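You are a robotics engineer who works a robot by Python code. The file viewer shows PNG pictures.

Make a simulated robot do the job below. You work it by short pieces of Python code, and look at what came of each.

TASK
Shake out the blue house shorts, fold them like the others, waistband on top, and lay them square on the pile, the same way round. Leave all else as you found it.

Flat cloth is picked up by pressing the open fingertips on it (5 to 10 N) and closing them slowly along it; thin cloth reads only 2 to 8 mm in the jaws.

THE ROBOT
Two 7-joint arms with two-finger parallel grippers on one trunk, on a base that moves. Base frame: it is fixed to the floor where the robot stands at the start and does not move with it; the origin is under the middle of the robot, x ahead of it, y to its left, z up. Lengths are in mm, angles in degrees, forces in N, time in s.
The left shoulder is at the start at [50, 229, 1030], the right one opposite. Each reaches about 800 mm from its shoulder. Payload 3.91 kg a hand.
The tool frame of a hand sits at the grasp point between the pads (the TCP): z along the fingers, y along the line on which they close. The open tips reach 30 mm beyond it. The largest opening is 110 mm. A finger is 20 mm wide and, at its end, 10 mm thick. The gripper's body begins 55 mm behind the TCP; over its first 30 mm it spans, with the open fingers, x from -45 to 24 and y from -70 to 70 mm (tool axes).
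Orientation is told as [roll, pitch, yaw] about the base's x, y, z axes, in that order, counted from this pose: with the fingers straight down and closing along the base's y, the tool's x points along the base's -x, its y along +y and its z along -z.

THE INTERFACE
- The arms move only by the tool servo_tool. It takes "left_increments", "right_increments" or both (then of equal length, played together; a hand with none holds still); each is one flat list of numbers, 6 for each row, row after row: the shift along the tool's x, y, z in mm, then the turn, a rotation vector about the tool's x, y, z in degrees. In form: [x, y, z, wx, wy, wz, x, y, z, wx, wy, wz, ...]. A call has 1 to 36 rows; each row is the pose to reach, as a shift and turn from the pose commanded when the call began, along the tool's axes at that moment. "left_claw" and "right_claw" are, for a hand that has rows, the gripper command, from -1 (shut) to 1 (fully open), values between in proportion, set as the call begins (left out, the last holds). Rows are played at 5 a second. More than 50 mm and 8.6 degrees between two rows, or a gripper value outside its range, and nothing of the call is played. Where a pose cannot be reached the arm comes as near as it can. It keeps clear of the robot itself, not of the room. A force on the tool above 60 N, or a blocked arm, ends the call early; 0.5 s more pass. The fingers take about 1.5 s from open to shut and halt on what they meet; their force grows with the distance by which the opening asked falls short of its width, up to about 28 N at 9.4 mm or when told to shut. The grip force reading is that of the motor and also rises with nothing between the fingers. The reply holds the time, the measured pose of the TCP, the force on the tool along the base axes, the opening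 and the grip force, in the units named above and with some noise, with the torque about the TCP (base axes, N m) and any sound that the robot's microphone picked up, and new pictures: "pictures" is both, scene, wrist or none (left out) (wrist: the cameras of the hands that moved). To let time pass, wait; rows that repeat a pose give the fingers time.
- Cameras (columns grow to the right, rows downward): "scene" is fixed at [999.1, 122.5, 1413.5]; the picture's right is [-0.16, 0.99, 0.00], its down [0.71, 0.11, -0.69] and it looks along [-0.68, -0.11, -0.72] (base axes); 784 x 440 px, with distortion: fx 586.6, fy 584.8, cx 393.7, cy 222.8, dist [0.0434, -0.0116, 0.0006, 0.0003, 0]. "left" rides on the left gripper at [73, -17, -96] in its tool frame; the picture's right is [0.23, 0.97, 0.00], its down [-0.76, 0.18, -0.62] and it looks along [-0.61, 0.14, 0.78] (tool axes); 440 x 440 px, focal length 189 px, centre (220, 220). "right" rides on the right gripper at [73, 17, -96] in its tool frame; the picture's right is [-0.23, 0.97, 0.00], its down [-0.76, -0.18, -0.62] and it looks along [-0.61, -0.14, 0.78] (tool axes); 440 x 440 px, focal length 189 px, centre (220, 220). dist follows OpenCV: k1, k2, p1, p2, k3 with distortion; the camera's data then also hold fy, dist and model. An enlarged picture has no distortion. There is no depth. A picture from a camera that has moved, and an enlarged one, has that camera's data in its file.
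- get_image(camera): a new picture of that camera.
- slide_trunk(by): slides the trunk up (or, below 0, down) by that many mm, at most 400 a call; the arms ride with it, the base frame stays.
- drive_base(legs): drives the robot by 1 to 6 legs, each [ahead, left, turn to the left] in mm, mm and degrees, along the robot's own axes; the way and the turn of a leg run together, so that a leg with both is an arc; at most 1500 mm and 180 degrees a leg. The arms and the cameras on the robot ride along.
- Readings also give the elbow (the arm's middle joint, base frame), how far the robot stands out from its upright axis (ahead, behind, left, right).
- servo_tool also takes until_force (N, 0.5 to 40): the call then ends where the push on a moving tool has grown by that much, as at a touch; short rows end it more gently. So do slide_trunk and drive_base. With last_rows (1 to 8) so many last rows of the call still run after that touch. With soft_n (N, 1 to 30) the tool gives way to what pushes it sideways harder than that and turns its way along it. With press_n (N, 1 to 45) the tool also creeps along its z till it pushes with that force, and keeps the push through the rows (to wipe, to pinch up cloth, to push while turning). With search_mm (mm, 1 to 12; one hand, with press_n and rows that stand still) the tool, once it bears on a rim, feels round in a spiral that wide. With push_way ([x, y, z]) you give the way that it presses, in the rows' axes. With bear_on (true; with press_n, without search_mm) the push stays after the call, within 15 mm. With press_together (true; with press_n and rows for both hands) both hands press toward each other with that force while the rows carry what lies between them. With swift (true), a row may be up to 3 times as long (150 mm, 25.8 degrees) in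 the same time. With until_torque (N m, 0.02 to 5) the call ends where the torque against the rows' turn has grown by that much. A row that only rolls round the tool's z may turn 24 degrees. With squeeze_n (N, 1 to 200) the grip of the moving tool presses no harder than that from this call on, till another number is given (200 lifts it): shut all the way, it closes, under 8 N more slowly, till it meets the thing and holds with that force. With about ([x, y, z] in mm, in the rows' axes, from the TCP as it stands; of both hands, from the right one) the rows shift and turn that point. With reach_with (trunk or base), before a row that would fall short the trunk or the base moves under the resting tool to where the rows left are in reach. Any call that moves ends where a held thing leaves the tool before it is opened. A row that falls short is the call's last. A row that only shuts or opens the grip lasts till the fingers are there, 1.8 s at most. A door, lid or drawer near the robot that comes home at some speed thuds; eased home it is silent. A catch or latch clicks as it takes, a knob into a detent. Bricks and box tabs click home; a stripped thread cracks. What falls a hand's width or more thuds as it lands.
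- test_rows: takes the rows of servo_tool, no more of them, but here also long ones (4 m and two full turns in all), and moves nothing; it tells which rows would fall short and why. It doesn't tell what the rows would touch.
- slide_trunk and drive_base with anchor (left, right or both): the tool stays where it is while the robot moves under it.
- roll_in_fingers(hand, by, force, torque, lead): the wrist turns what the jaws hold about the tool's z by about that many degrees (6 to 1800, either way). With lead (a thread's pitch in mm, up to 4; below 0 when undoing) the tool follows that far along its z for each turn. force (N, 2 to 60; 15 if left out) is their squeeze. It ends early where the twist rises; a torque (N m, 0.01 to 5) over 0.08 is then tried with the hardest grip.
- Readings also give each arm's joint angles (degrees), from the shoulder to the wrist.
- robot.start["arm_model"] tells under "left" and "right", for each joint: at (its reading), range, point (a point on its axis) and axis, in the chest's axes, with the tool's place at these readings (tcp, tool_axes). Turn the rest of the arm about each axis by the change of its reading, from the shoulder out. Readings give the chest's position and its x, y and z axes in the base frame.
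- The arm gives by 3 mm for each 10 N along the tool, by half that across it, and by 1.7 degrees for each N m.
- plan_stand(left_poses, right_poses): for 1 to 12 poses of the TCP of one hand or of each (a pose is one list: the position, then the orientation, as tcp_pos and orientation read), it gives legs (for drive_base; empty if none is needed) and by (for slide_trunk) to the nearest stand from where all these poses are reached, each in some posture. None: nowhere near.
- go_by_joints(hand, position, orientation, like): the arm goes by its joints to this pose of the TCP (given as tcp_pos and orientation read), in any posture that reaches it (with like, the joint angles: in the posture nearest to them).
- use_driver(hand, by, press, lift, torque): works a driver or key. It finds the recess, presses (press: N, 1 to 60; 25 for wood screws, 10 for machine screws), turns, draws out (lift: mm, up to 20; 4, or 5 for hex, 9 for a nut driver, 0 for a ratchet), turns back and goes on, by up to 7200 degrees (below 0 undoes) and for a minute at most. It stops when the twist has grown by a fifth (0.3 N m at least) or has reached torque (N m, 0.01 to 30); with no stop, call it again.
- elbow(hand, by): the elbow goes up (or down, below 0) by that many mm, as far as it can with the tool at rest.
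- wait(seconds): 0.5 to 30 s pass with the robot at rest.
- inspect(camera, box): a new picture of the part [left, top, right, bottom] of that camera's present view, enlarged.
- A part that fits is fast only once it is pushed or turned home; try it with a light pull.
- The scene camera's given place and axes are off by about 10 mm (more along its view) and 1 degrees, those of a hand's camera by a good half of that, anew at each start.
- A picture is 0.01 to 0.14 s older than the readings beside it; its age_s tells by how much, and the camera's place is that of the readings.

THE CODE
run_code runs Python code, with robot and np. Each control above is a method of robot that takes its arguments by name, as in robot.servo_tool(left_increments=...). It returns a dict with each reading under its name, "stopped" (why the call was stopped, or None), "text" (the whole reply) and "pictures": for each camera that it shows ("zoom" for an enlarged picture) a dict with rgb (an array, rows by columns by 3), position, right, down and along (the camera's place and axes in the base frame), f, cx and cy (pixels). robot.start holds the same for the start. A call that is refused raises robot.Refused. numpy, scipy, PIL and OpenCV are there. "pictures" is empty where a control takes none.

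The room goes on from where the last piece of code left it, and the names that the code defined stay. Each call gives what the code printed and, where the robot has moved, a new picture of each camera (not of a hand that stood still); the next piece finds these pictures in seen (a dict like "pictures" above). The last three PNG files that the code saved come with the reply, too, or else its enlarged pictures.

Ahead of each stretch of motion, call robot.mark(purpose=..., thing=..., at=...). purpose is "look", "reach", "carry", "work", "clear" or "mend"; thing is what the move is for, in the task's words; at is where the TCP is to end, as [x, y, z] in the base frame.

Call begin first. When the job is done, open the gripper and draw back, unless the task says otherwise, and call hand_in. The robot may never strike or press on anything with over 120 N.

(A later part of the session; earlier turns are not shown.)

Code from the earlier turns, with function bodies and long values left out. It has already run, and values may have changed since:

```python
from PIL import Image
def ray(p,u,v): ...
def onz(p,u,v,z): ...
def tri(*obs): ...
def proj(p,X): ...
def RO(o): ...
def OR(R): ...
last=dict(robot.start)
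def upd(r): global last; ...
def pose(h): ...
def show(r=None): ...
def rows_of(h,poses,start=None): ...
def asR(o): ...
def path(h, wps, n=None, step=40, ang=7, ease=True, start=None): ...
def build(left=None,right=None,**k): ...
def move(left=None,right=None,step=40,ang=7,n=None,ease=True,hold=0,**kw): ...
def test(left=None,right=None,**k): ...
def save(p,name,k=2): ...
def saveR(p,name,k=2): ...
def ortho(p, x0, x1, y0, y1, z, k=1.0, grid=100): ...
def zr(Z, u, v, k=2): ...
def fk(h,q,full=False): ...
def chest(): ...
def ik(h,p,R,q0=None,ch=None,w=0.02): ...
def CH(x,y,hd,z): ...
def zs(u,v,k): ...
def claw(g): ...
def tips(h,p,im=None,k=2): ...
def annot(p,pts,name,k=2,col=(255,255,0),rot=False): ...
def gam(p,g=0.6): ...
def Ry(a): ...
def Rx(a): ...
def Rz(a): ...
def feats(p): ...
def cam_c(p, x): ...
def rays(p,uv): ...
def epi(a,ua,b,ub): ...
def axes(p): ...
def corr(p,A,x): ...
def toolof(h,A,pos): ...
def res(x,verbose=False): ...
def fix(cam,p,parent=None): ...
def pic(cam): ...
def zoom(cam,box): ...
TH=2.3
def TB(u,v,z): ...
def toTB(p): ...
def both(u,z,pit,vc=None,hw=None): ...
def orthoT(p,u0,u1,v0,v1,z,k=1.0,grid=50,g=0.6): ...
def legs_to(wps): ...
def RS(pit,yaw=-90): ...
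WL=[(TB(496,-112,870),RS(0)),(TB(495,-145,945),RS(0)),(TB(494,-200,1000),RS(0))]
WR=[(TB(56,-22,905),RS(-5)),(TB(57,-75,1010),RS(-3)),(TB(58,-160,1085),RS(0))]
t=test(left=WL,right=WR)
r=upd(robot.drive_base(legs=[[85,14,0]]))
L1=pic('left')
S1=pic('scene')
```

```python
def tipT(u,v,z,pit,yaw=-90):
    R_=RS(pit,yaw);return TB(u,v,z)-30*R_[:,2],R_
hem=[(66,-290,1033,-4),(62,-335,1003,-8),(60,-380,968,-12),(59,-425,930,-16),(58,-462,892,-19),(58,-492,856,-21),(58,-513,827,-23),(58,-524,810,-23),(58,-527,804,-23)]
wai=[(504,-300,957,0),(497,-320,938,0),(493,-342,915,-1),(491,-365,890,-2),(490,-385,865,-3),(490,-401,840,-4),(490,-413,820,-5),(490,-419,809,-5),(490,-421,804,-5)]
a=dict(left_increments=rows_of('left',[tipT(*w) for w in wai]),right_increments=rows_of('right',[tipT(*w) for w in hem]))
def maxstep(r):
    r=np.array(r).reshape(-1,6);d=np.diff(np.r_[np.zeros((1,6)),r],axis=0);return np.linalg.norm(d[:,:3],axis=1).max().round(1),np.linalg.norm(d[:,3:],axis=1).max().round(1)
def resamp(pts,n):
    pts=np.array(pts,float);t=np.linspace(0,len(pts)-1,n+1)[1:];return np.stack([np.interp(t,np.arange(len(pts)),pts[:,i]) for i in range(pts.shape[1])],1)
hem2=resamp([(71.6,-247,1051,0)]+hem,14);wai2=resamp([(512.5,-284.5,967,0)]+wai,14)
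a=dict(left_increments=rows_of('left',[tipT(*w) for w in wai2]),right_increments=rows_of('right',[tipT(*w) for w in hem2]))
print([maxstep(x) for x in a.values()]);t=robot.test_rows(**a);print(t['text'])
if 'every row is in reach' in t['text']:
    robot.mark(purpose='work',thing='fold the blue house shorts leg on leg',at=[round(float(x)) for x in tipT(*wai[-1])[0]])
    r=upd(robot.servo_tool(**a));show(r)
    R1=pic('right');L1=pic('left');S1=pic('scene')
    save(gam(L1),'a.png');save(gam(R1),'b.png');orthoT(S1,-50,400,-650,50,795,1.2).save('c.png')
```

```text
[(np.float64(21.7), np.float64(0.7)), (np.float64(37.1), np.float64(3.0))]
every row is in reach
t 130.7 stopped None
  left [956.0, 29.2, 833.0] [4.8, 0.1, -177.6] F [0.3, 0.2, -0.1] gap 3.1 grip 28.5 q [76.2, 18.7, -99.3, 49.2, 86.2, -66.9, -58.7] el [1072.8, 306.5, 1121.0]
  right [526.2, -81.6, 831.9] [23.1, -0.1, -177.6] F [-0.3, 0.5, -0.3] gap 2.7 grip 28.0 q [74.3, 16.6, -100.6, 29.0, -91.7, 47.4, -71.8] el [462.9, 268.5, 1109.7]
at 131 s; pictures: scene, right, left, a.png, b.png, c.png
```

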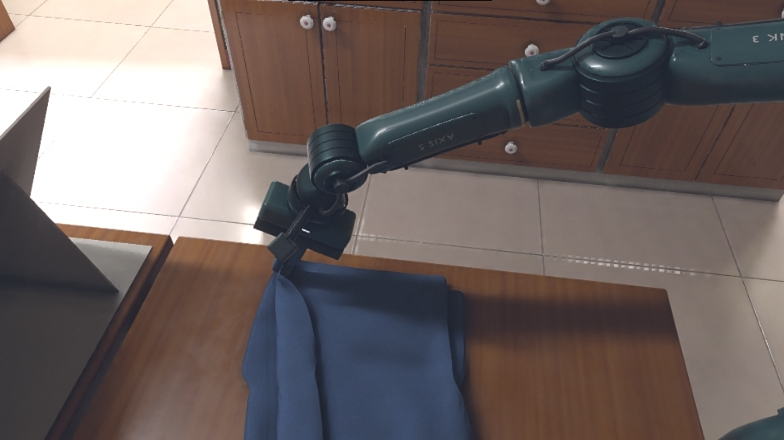

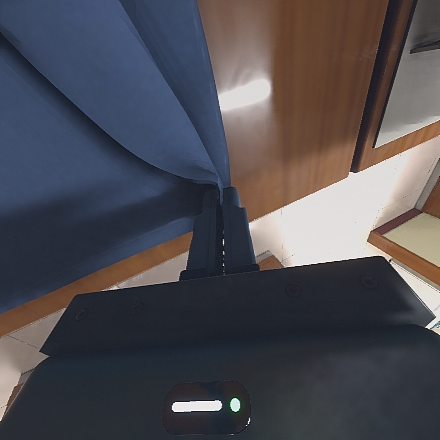

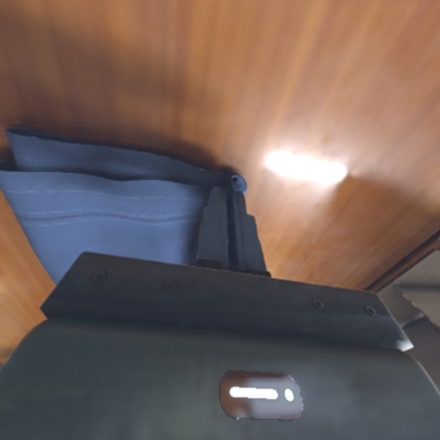

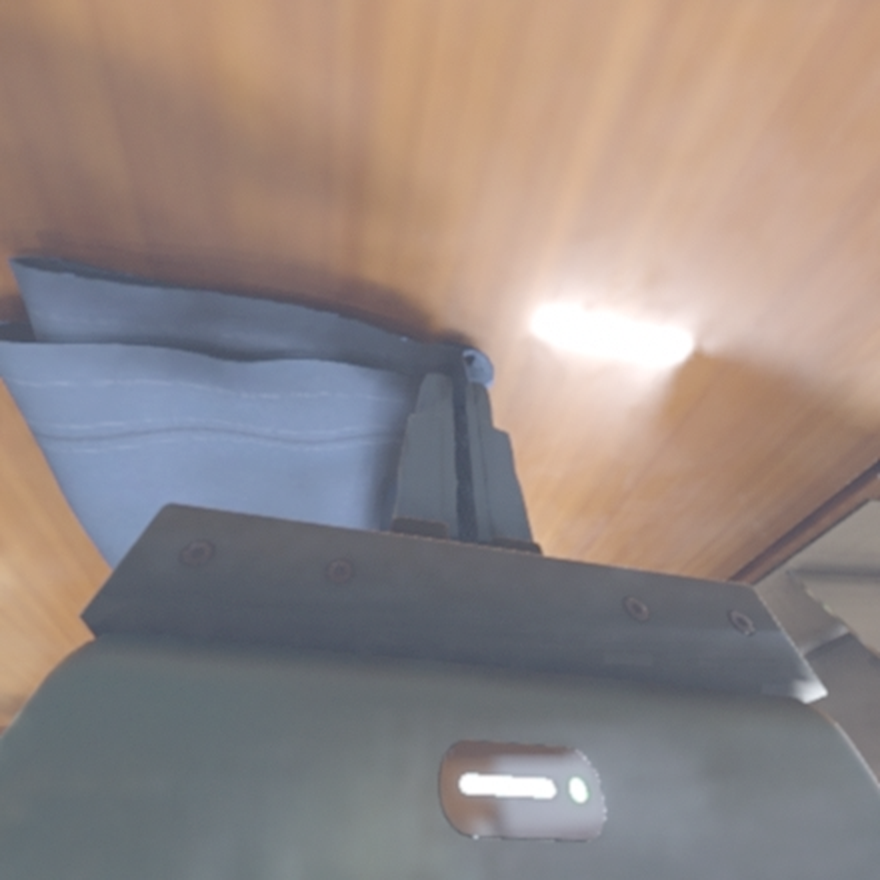

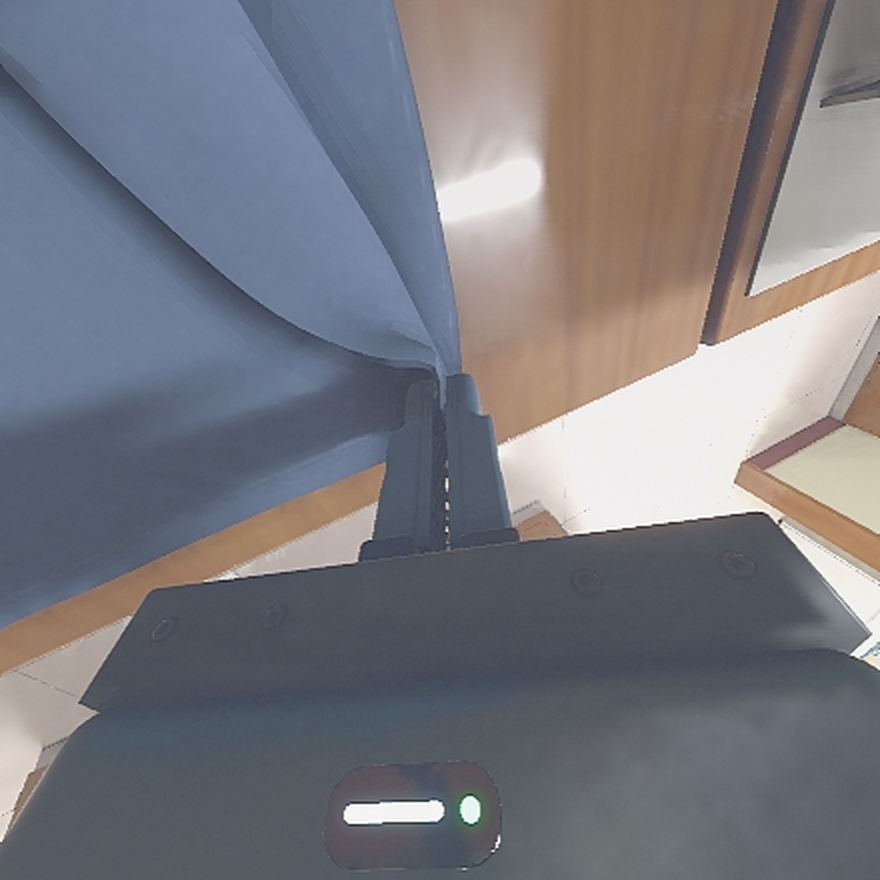

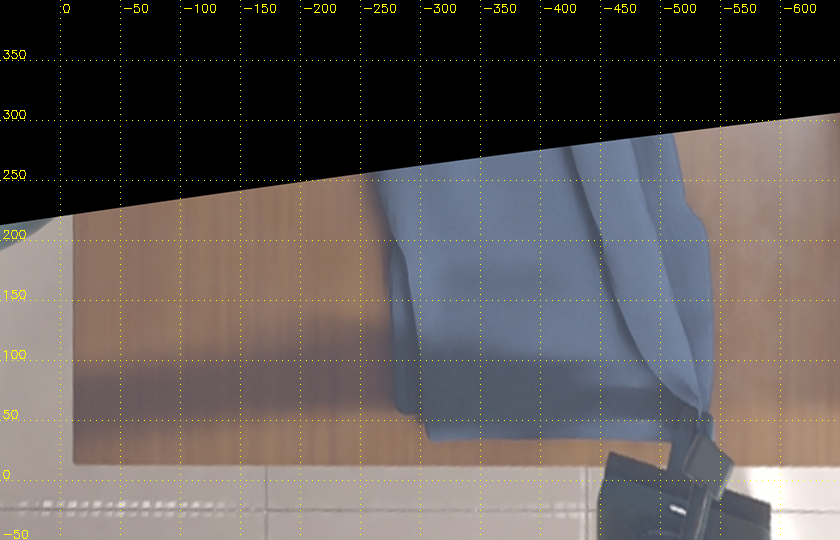

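```python
hem=[(58,-535,805,-24),(58,-545,806,-26),(58,-556,809,-29),(58,-563,818,-31),(60,-560,840,-30),(75,-540,870,-27),(100,-510,895,-25),(130,-478,912,-25),(160,-448,920,-25),(180,-428,922,-25),(188,-420,922,-25)]
wai=[(490,-429,805,-5),(490,-438,806,-6),(490,-449,809,-8),(490,-456,818,-9),(490,-455,840,-8),(488,-442,875,-6),(484,-420,912,-4),(480,-395,948,-2),(475,-370,980,0),(472,-352,1003,0),(470,-345,1010,0)]
a=dict(left_increments=rows_of('left',[tipT(*w) for w in wai]),right_increments=rows_of('right',[tipT(*w) for w in hem]))
print([maxstep(x) for x in a.values()]);t=robot.test_rows(**a);print(t['text'])
if 'every row is in reach' in t['text']:
    robot.mark(purpose='clear',thing='side seam of the blue house shorts',at=[round(float(x)) for x in tipT(*hem[-1])[0]])
    r=upd(robot.servo_tool(**a,left_claw=claw(34),right_claw=claw(34)));show(r)
    R1=pic('right');L1=pic('left');S1=pic('scene')
    orthoT(L1,-50,650,-650,-150,797,1.3).save('a.png');save(gam(R1),'b.png');save(gam(zoom('scene',[200,230,520,440])),'c.png',1.5)
```

```text
[(np.float64(43.5), np.float64(2.0)), (np.float64(47.0), np.float64(3.0))]
every row is in reach
t 133.4 stopped None
  left [935.1, 104.9, 1041.2] [0.2, -0.1, -177.8] F [0.4, 0.3, -0.1] gap 34.0 grip 0.0 q [97.0, 32.2, -94.5, 81.9, 95.9, -89.7, -41.9] el [1137.2, 331.1, 1230.1]
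  right [654.3, 28.3, 948.3] [25.2, 0.0, -178.1] F [0.3, -0.3, -0.3] gap 34.0 grip 0.1 q [93.2, 26.4, -108.7, 84.1, -109.4, 61.6, -22.3] el [411.6, 267.0, 1206.8]
at 133 s; pictures: scene, right, left, a.png, b.png, c.png
```

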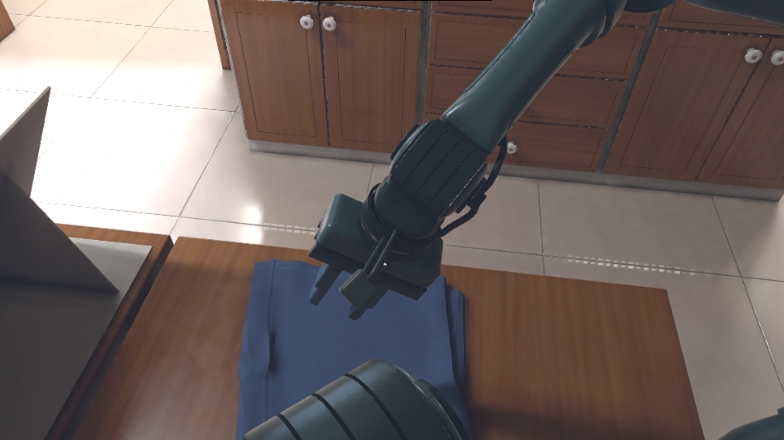

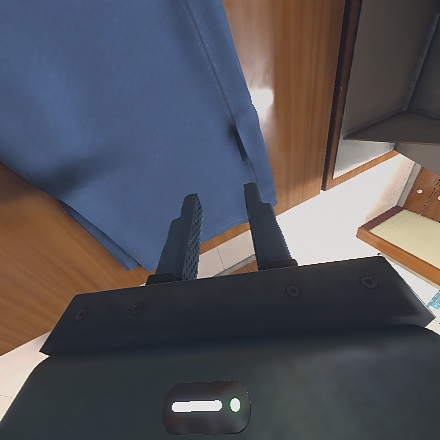

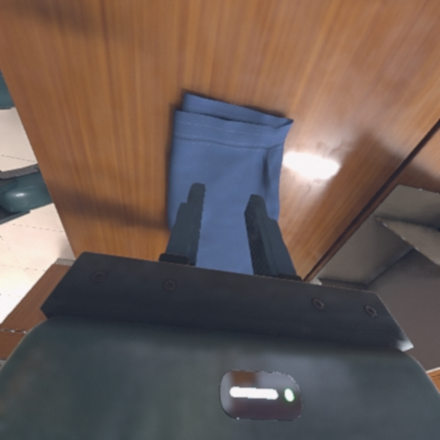

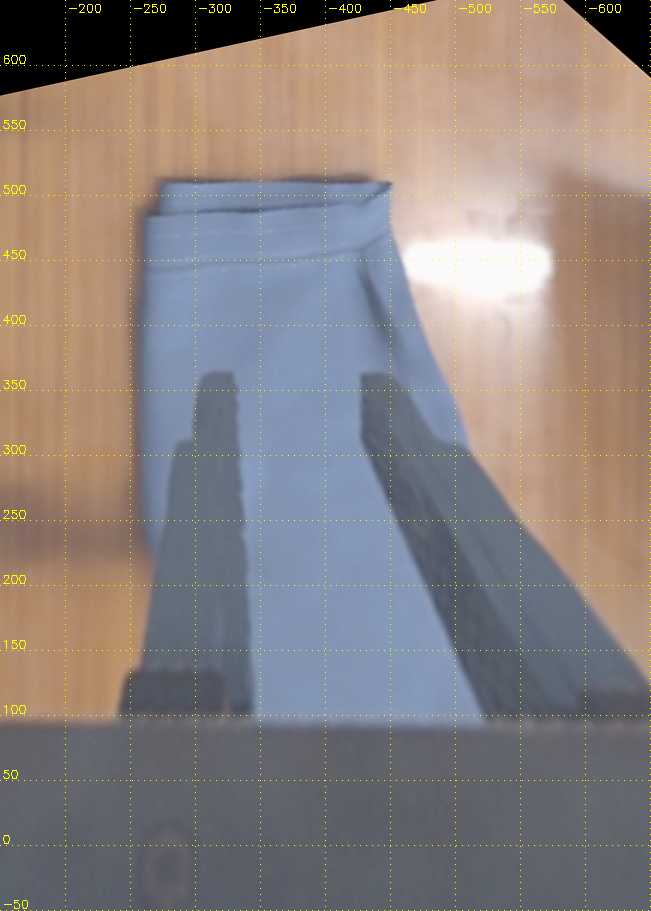

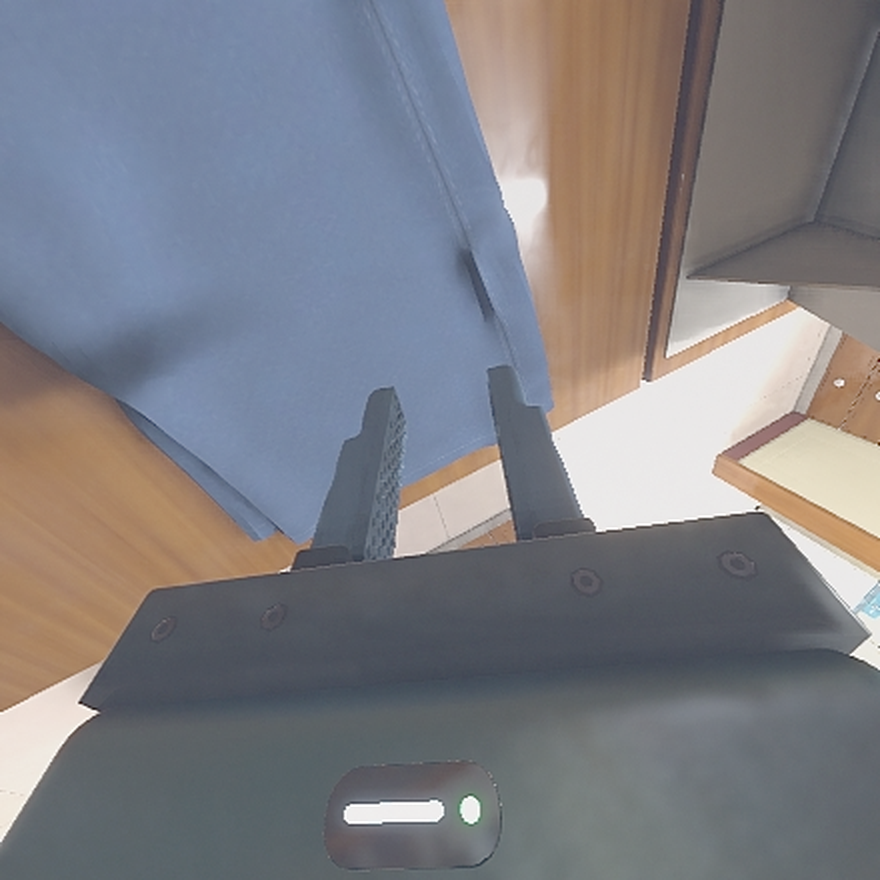

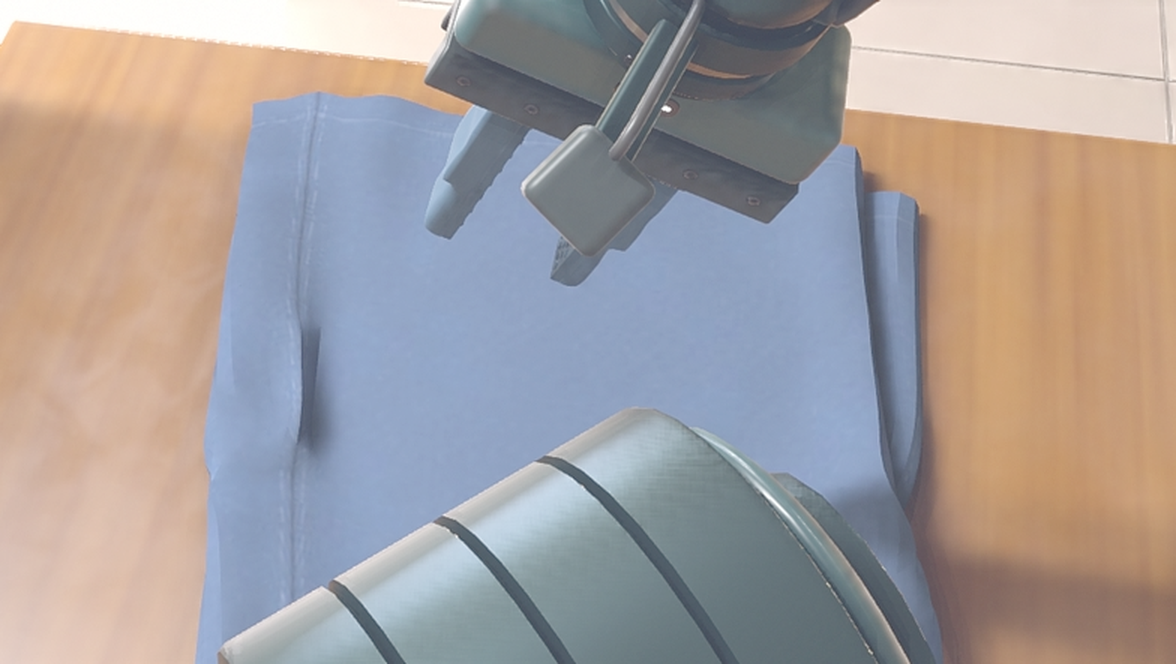

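```python
Zl=zoom('left',[140,70,330,280]);Zs=zoom('scene',[200,230,520,440])
ims=[orthoT(q,0,550,-600,-220,798,1.5) for q in(Zl,R1,Zs)]
W_=Image.new('RGB',(sum(i.width for i in ims),ims[0].height));x=0
for i in ims: W_.paste(i,(x,0));x+=i.width
W_.save('a.png');save(gam(zoom('left',[160,60,310,210])),'b.png')
```

```text
at 133 s; pictures: a.png, b.png
```

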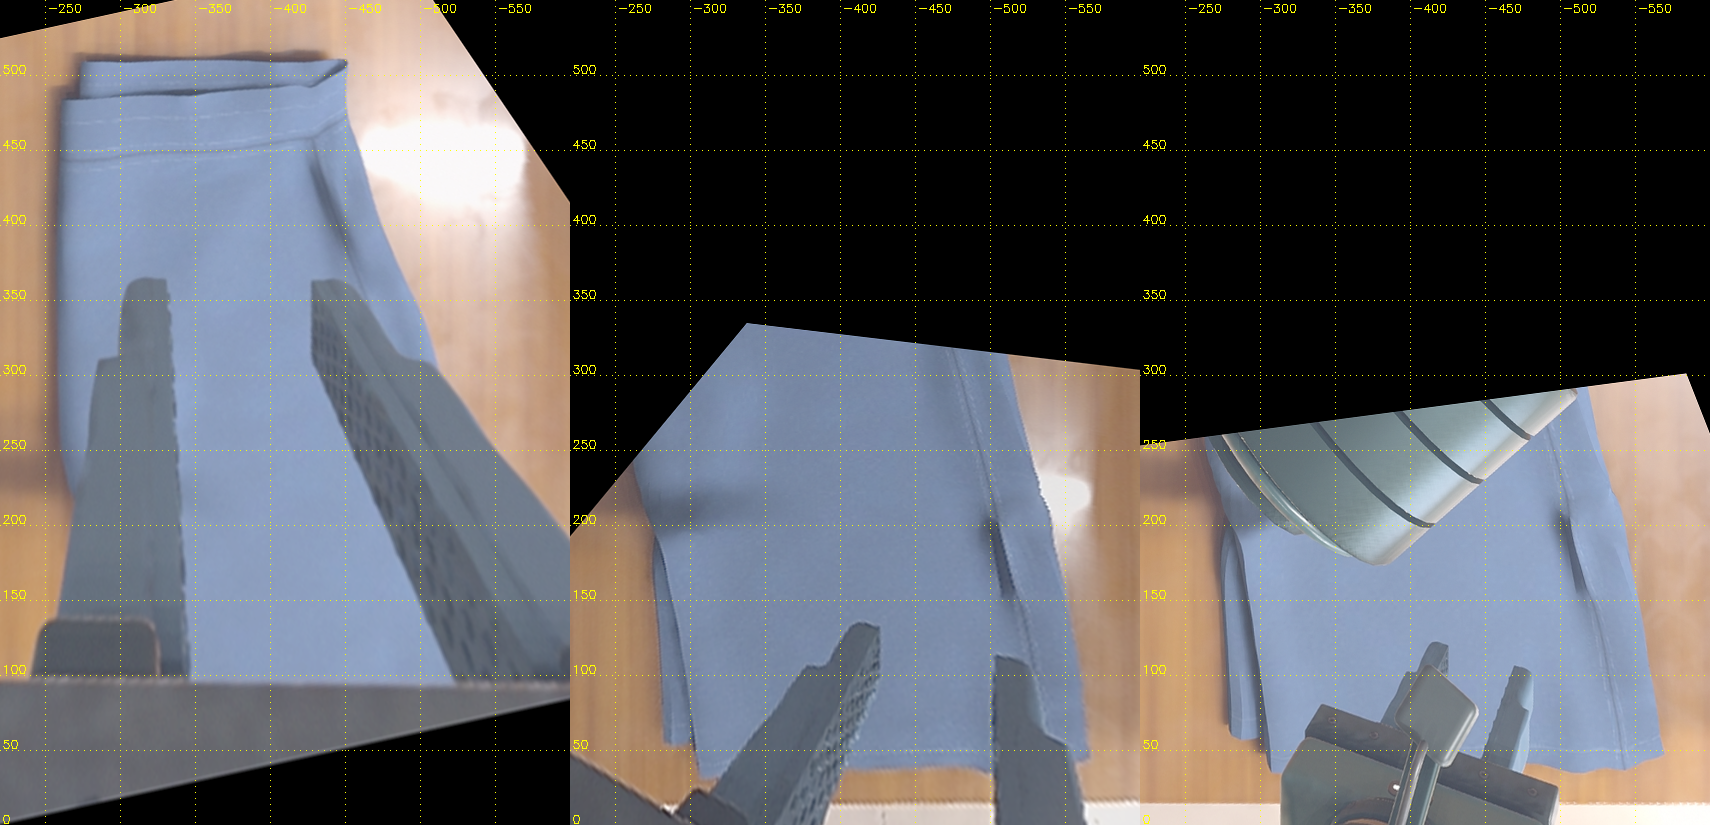

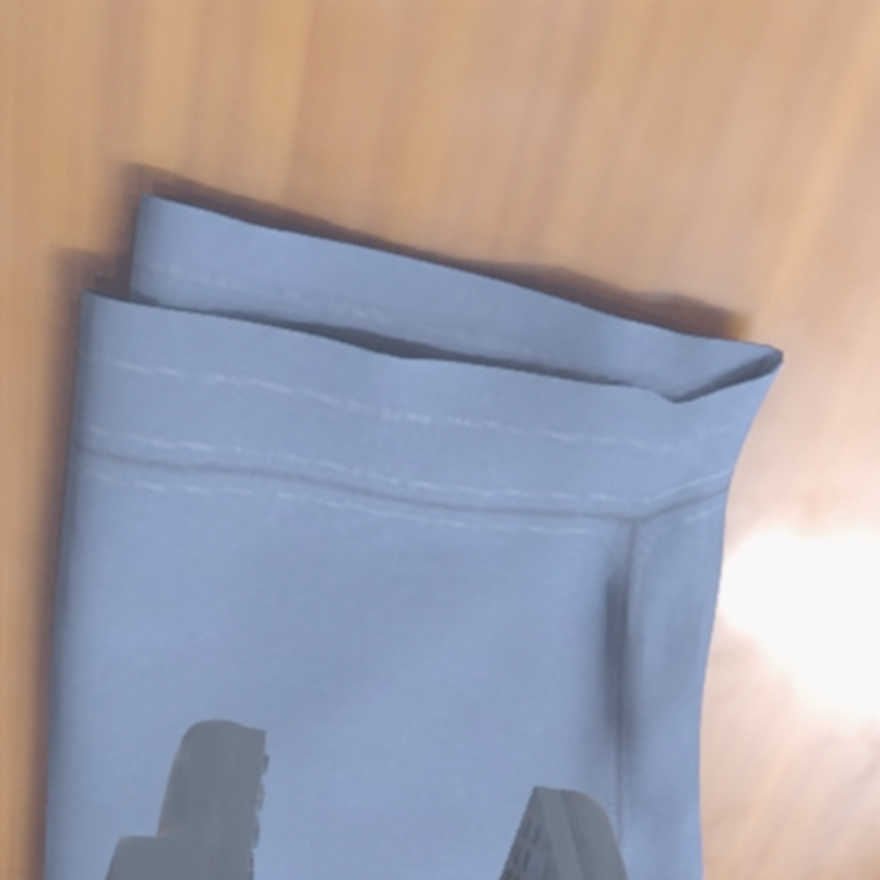

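```python
lg=legs_to([(270,320,-90),(50,380,-88),(-380,-50,-2),(-295,-375,0)]);print(lg)
robot.mark(purpose='reach',thing='cross fold line of the blue house shorts',at=[round(float(x)) for x in TB(245,-287,1040)])
r=upd(robot.drive_base(legs=lg));show(r);print(r['robot x, y, heading'],toTB([*last['robot x, y, heading'][:2],0]))
print(toTB(pose('left')[0]),toTB(pose('right')[0]))
R1=pic('right');L1=pic('left');S1=pic('scene')
def strip(ims,name):
    W_=Image.new('RGB',(sum(i.width for i in ims),ims[0].height));x=0
    for i in ims: W_.paste(i,(x,0));x+=i.width
    W_.save(name)
strip([orthoT(q,0,550,-600,-220,798,1.4) for q in(L1,R1,S1)],'a.png')
```

```text
[[-132.2, -26.6, -1.2], [-63.8, -218.9, 2.0], [-0.0, -669.2, 86.0], [90.7, -323.5, 2.0]]
t 145.8 stopped None
  left [689.6, 220.3, 1039.4] [0.1, -0.2, -89.8] F [0.7, -0.4, 0.2] gap 34.0 grip 0.1 q [96.9, 32.0, -94.5, 81.7, 96.0, -89.8, -41.9] el [474.1, 427.1, 1228.6]
  right [758.0, -62.0, 947.1] [25.0, 0.2, -90.1] F [-0.8, 0.4, -0.5] gap 34.0 grip 0.0 q [93.2, 26.4, -108.6, 84.0, -109.3, 61.5, -22.5] el [508.1, -296.4, 1207.6]
[167.5, 42.1, 1.9] [-296.8 -375.3    0. ]
[ 232.  -218.2 1039.4] [ 289.  -503.   947.1]
at 146 s; pictures: scene, right, left, a.png
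```

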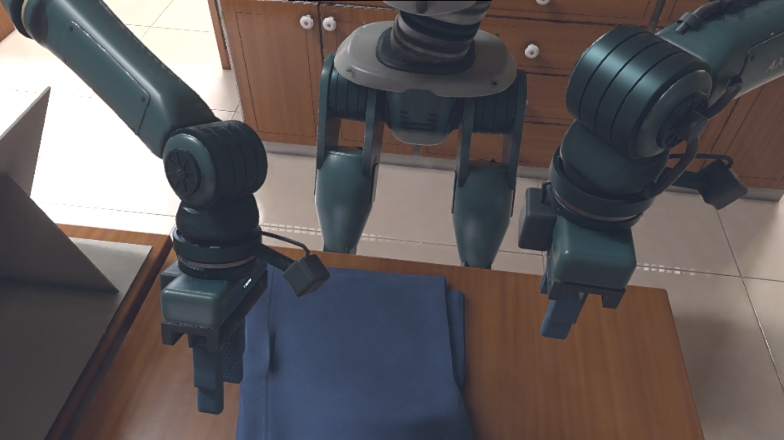

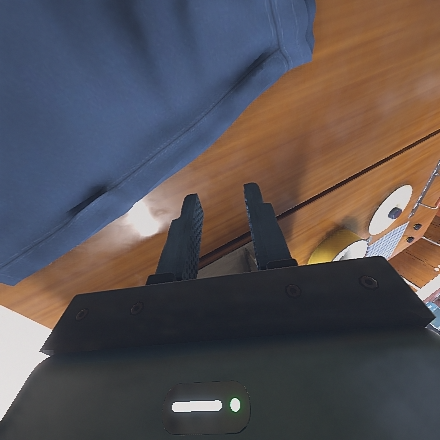

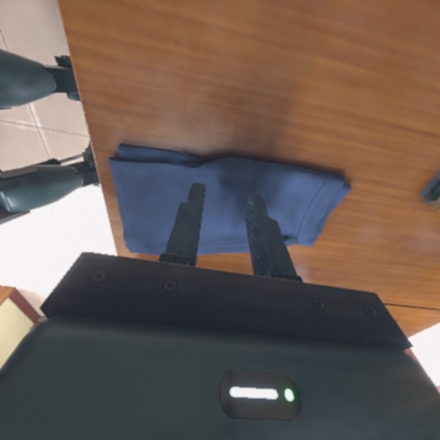

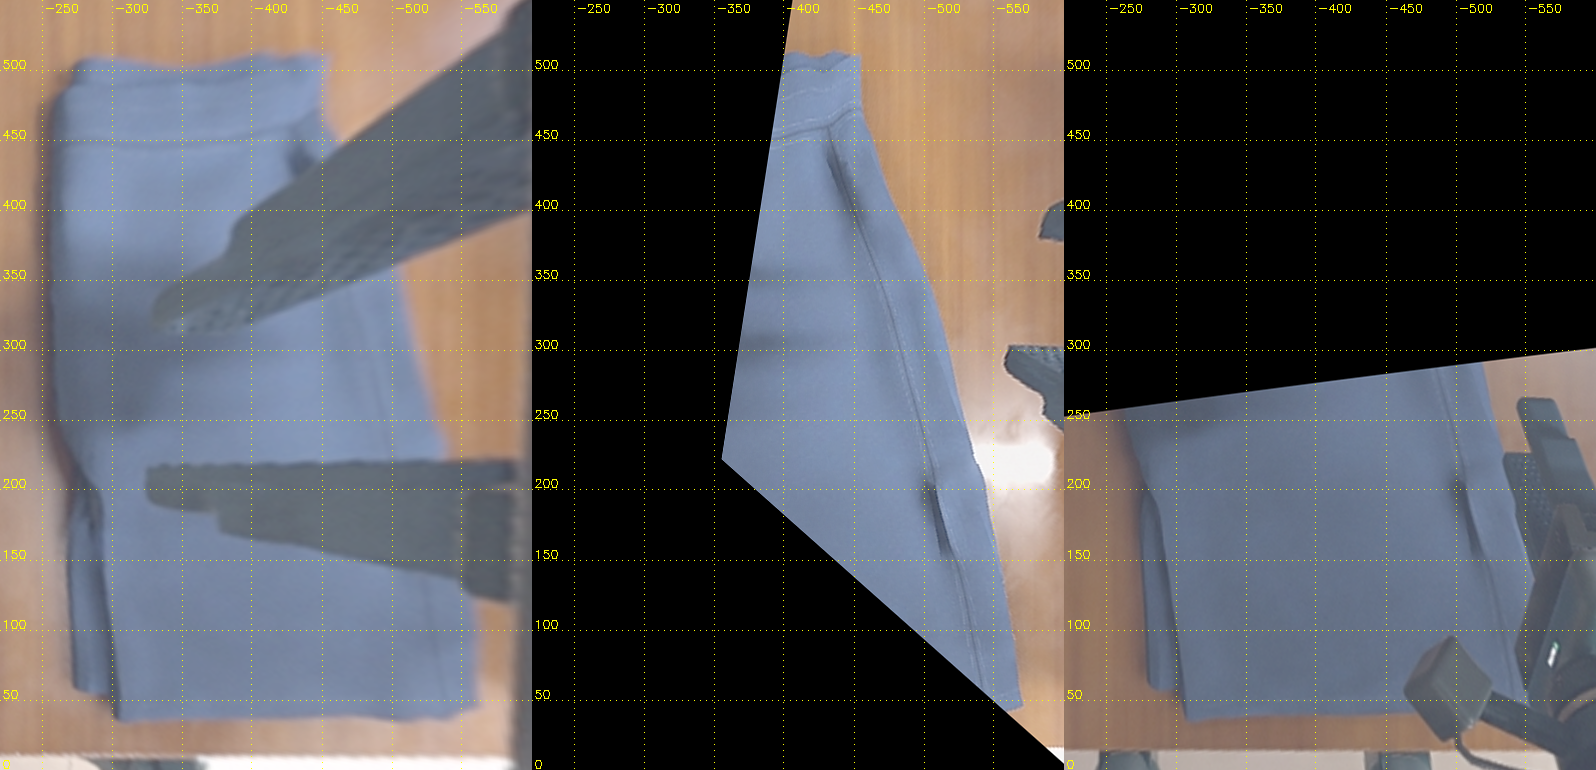

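```python
def RF(pit): return Rz(TH)@Ry(pit)@RO([0,0,-90])
WL=[(TB(245,-292,880),RF(0)),(TB(245,-296,822),RF(0))];WR=[(TB(245,-494,875),RF(0)),(TB(245,-493,822),RF(0))]
t=test(left=WL,right=WR)
if 'every row is in reach' in t['text']:
    robot.mark(purpose='reach',thing='cross fold line of the blue house shorts',at=[round(float(x)) for x in TB(245,-296,815)])
    r=move(left=WL,right=WR,left_claw=claw(64),right_claw=claw(64),step=32,ang=6)
    r=upd(robot.servo_tool(left_increments=[0]*6*5,right_increments=[0]*6*5,press_n=9));show(r)
    print(toTB(pose('left')[0]),toTB(pose('right')[0]))
    save(gam(zoom('left',[140,100,310,270])),'a.png');save(gam(zoom('right',[140,100,310,270])),'b.png')
```

```text
every row is in reach
t 148.0 stopped None
  left [704.6, 141.5, 823.8] [0.2, 0.0, -87.8] F [-0.3, 0.3, 0.9] gap 63.8 grip 0.1 q [76.0, 13.5, -102.2, 60.4, 85.3, -69.8, -40.2] el [501.7, 335.2, 1116.1]
  right [712.8, -54.2, 822.8] [0.0, -0.2, -87.4] F [-0.4, -0.4, 0.2] gap 63.9 grip 0.0 q [78.6, 16.9, -107.2, 62.2, -90.5, 67.0, -43.9] el [514.5, -247.1, 1129.6]
t 149.4 stopped None
  left [704.7, 141.7, 816.5] [0.3, -0.1, -87.7] F [1.2, -0.8, 4.8] gap 63.9 grip 0.1 q [75.2, 13.1, -102.2, 59.2, 84.9, -69.2, -40.8] el [500.7, 336.2, 1112.7]
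  right [713.7, -52.8, 815.0] [0.2, -0.2, -87.5] F [-1.1, -1.4, 7.0] gap 63.9 grip 0.0 q [77.6, 16.2, -107.3, 60.6, -90.8, 66.3, -44.4] el [516.9, -245.8, 1121.6]
[ 244.  -297.3  816.5] [ 245.2 -492.   815. ]
at 149 s; pictures: scene, right, left, a.png, b.png
```

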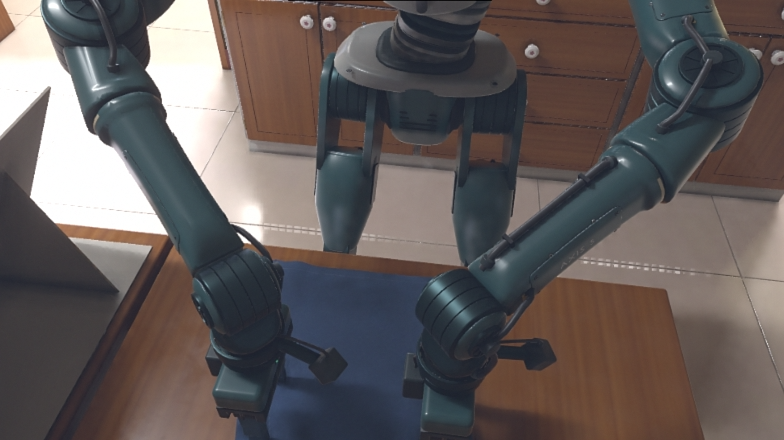

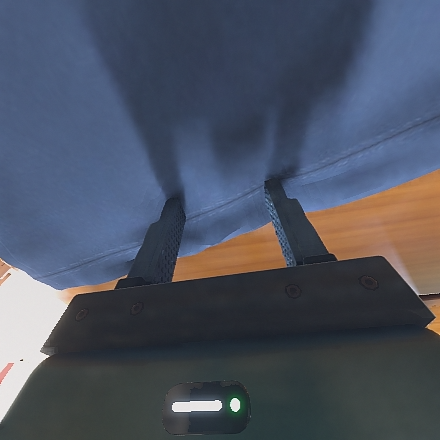

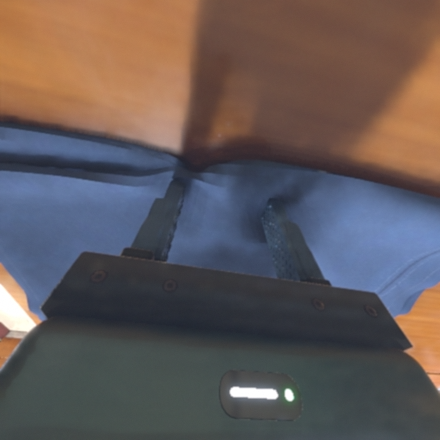

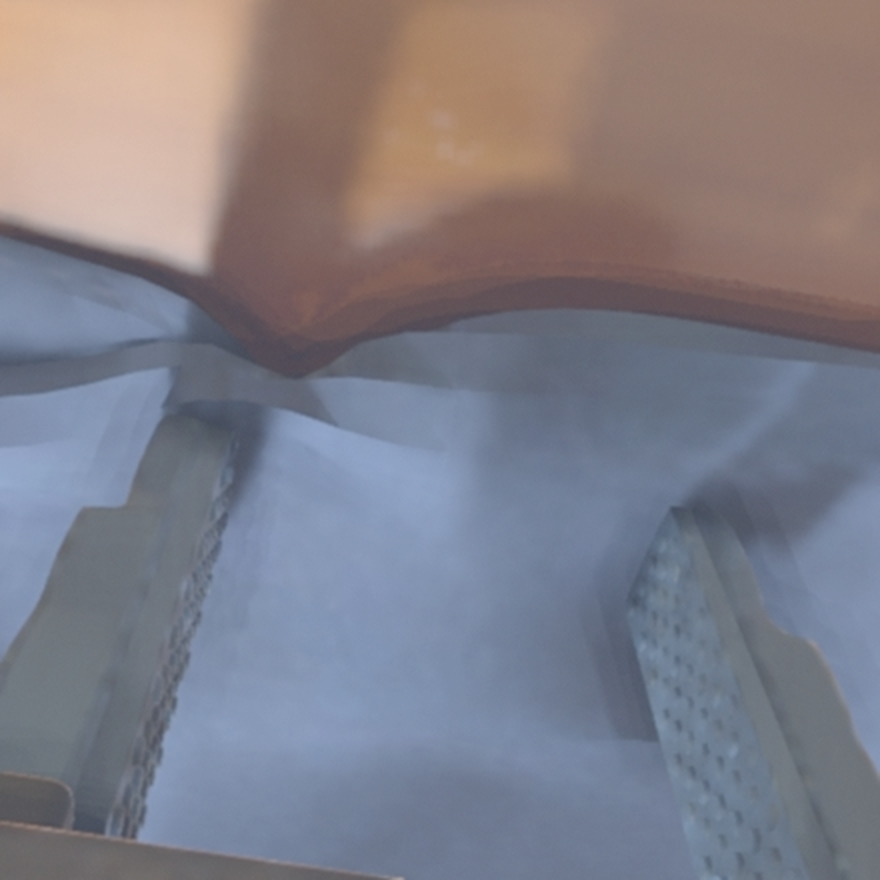

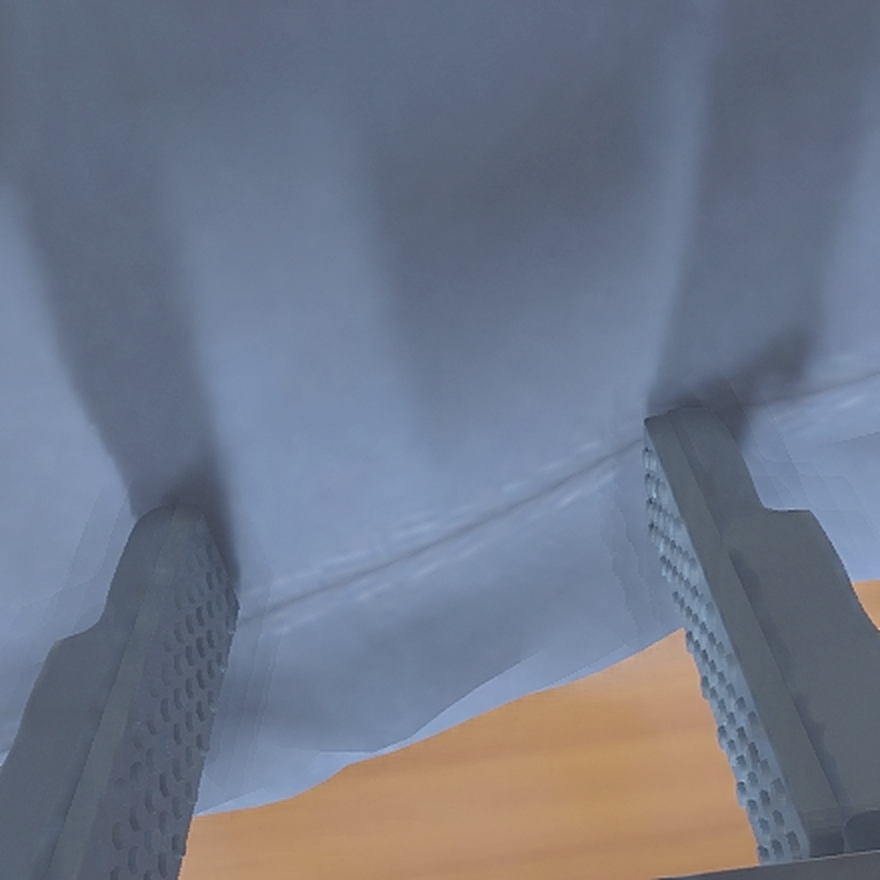

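```python
robot.mark(purpose='work',thing='pinch the cross fold of the blue house shorts',at=[round(float(x)) for x in pose('left')[0]])
r=upd(robot.servo_tool(left_increments=[0]*6*2,right_increments=[0]*6*2,press_n=9));show(r)
r=upd(robot.servo_tool(left_increments=[0]*6*8,right_increments=[0]*6*8,press_n=9,left_claw=-1,right_claw=-1,squeeze_n=7));show(r)
print(toTB(pose('left')[0]),toTB(pose('right')[0]))
save(gam(zoom('left',[120,80,330,290])),'a.png');save(gam(zoom('right',[120,80,330,290])),'b.png')
```

```text
t 150.2 stopped None
  left [706.5, 142.6, 815.8] [0.3, -0.2, -87.8] F [-1.0, 0.3, 8.0] gap 63.8 grip 0.0 q [75.0, 12.9, -102.2, 58.9, 84.8, -69.1, -41.0] el [501.2, 331.6, 1116.4]
  right [713.7, -52.9, 814.8] [0.2, -0.2, -87.5] F [-1.3, -1.4, 9.9] gap 63.9 grip 0.1 q [77.6, 16.2, -107.2, 60.4, -90.7, 66.3, -44.6] el [515.8, -242.9, 1125.7]
t 156.0 stopped None
  left [706.5, 142.2, 815.5] [0.3, -0.3, -87.7] F [0.3, -1.7, 9.9] gap 18.0 grip 4.6 q [74.7, 13.0, -101.6, 58.9, 84.5, -69.2, -41.0] el [498.8, 333.3, 1111.6]
  right [714.7, -54.1, 814.1] [0.7, 0.3, -87.7] F [-0.1, 0.5, 9.1] gap 19.4 grip 5.7 q [77.5, 16.4, -107.1, 60.8, -91.0, 65.8, -44.0] el [515.3, -245.2, 1125.2]
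[ 245.8 -296.9  815.5] [ 246.1 -493.4  814.1]
at 156 s; pictures: scene, right, left, a.png, b.png
```

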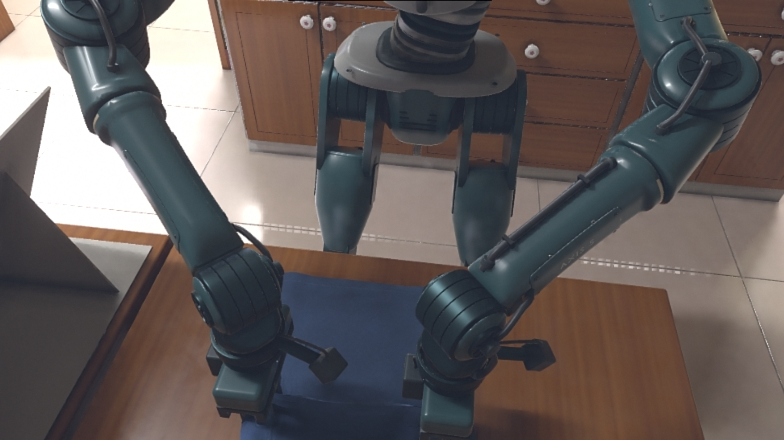

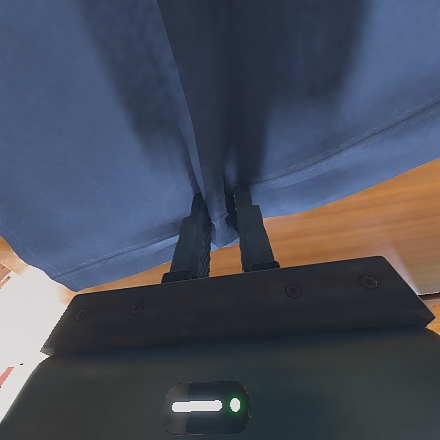

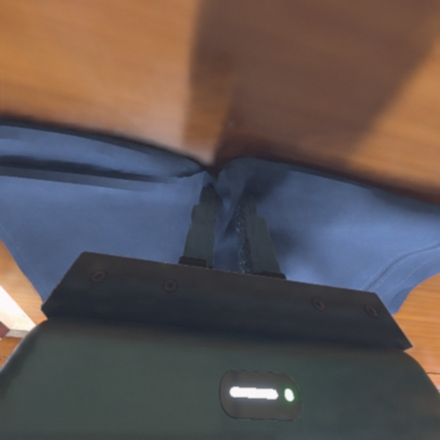

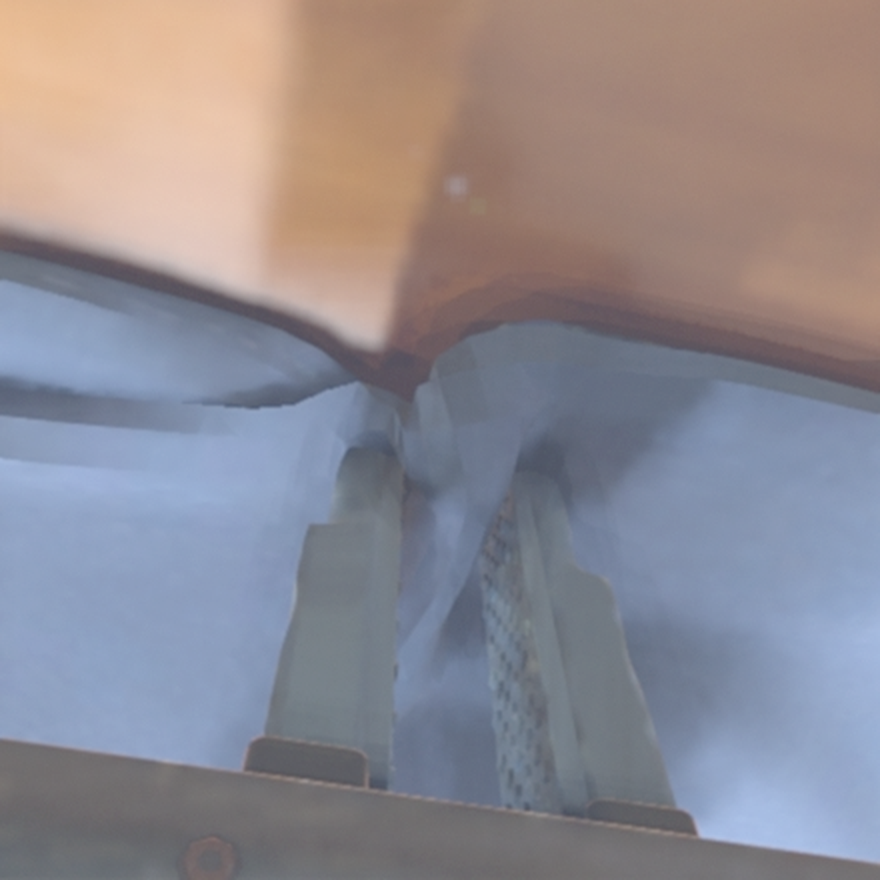

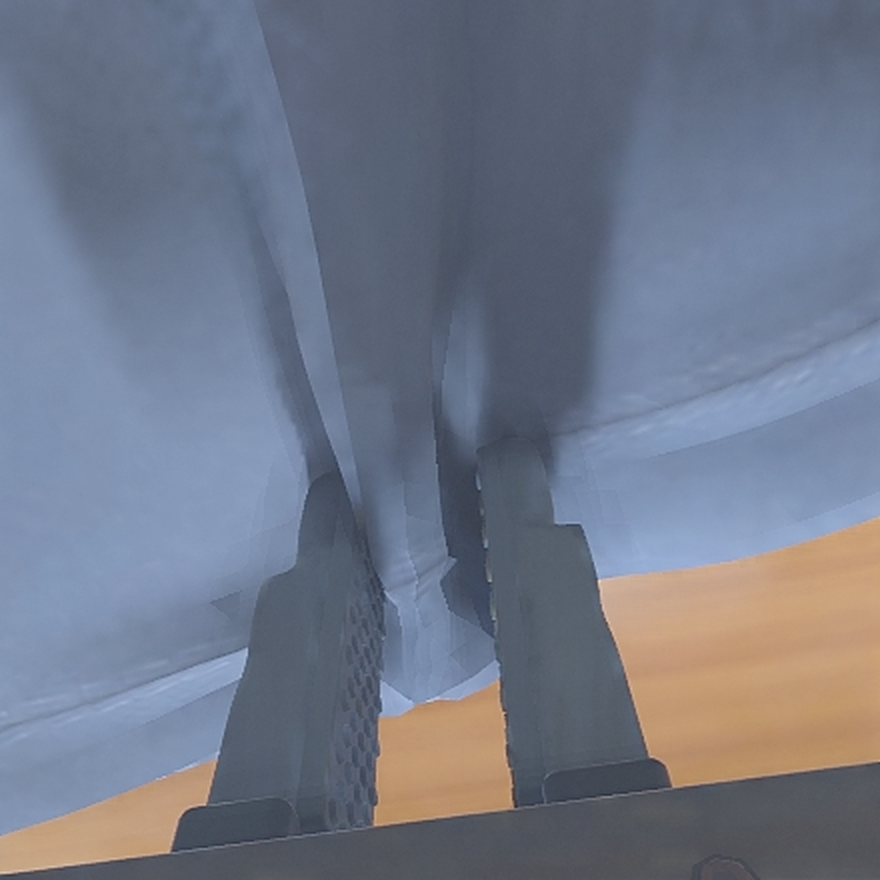

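```python
r=upd(robot.servo_tool(left_increments=[0]*6*4,right_increments=[0]*6*4,press_n=8,left_claw=-1,right_claw=-1,squeeze_n=200));show(r)
robot.mark(purpose='work',thing='fold the blue house shorts across',at=[round(float(x)) for x in TB(245,-297,930)])
r=move(left=[(TB(245,-297,930),RF(0))],right=[(TB(245,-493,930),RF(0))],step=25)
save(gam(pic('left')),'a.png');save(gam(pic('right')),'b.png');save(gam(zoom('scene',[180,230,540,440])),'c.png',1.5)
```

```text
t 157.5 stopped None
  left [705.5, 141.2, 816.7] [0.4, -0.4, -87.3] F [0.4, -1.4, 9.7] gap 8.3 grip 23.0 q [74.7, 13.1, -101.5, 59.1, 84.4, -69.1, -40.5] el [497.4, 331.4, 1111.4]
  right [714.4, -51.6, 816.3] [0.6, 0.1, -87.6] F [0.6, 3.0, 10.2] gap 9.4 grip 26.9 q [77.8, 16.4, -107.1, 61.2, -91.2, 65.9, -43.8] el [517.2, -246.9, 1125.9]
t 159.4 stopped None
  left [705.3, 140.6, 925.2] [-0.5, 0.2, -87.7] F [0.4, -1.3, 0.4] gap 7.0 grip 19.2 q [85.1, 17.2, -97.6, 68.9, 89.2, -80.4, -37.4] el [505.0, 355.1, 1169.3]
  right [714.0, -53.7, 924.9] [-0.5, 0.2, -87.6] F [-0.8, 2.1, -0.3] gap 7.1 grip 20.2 q [88.4, 21.3, -103.2, 71.1, -86.5, 76.7, -41.2] el [522.5, -272.5, 1184.6]
at 159 s; pictures: scene, right, left, a.png, b.png, c.png
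```

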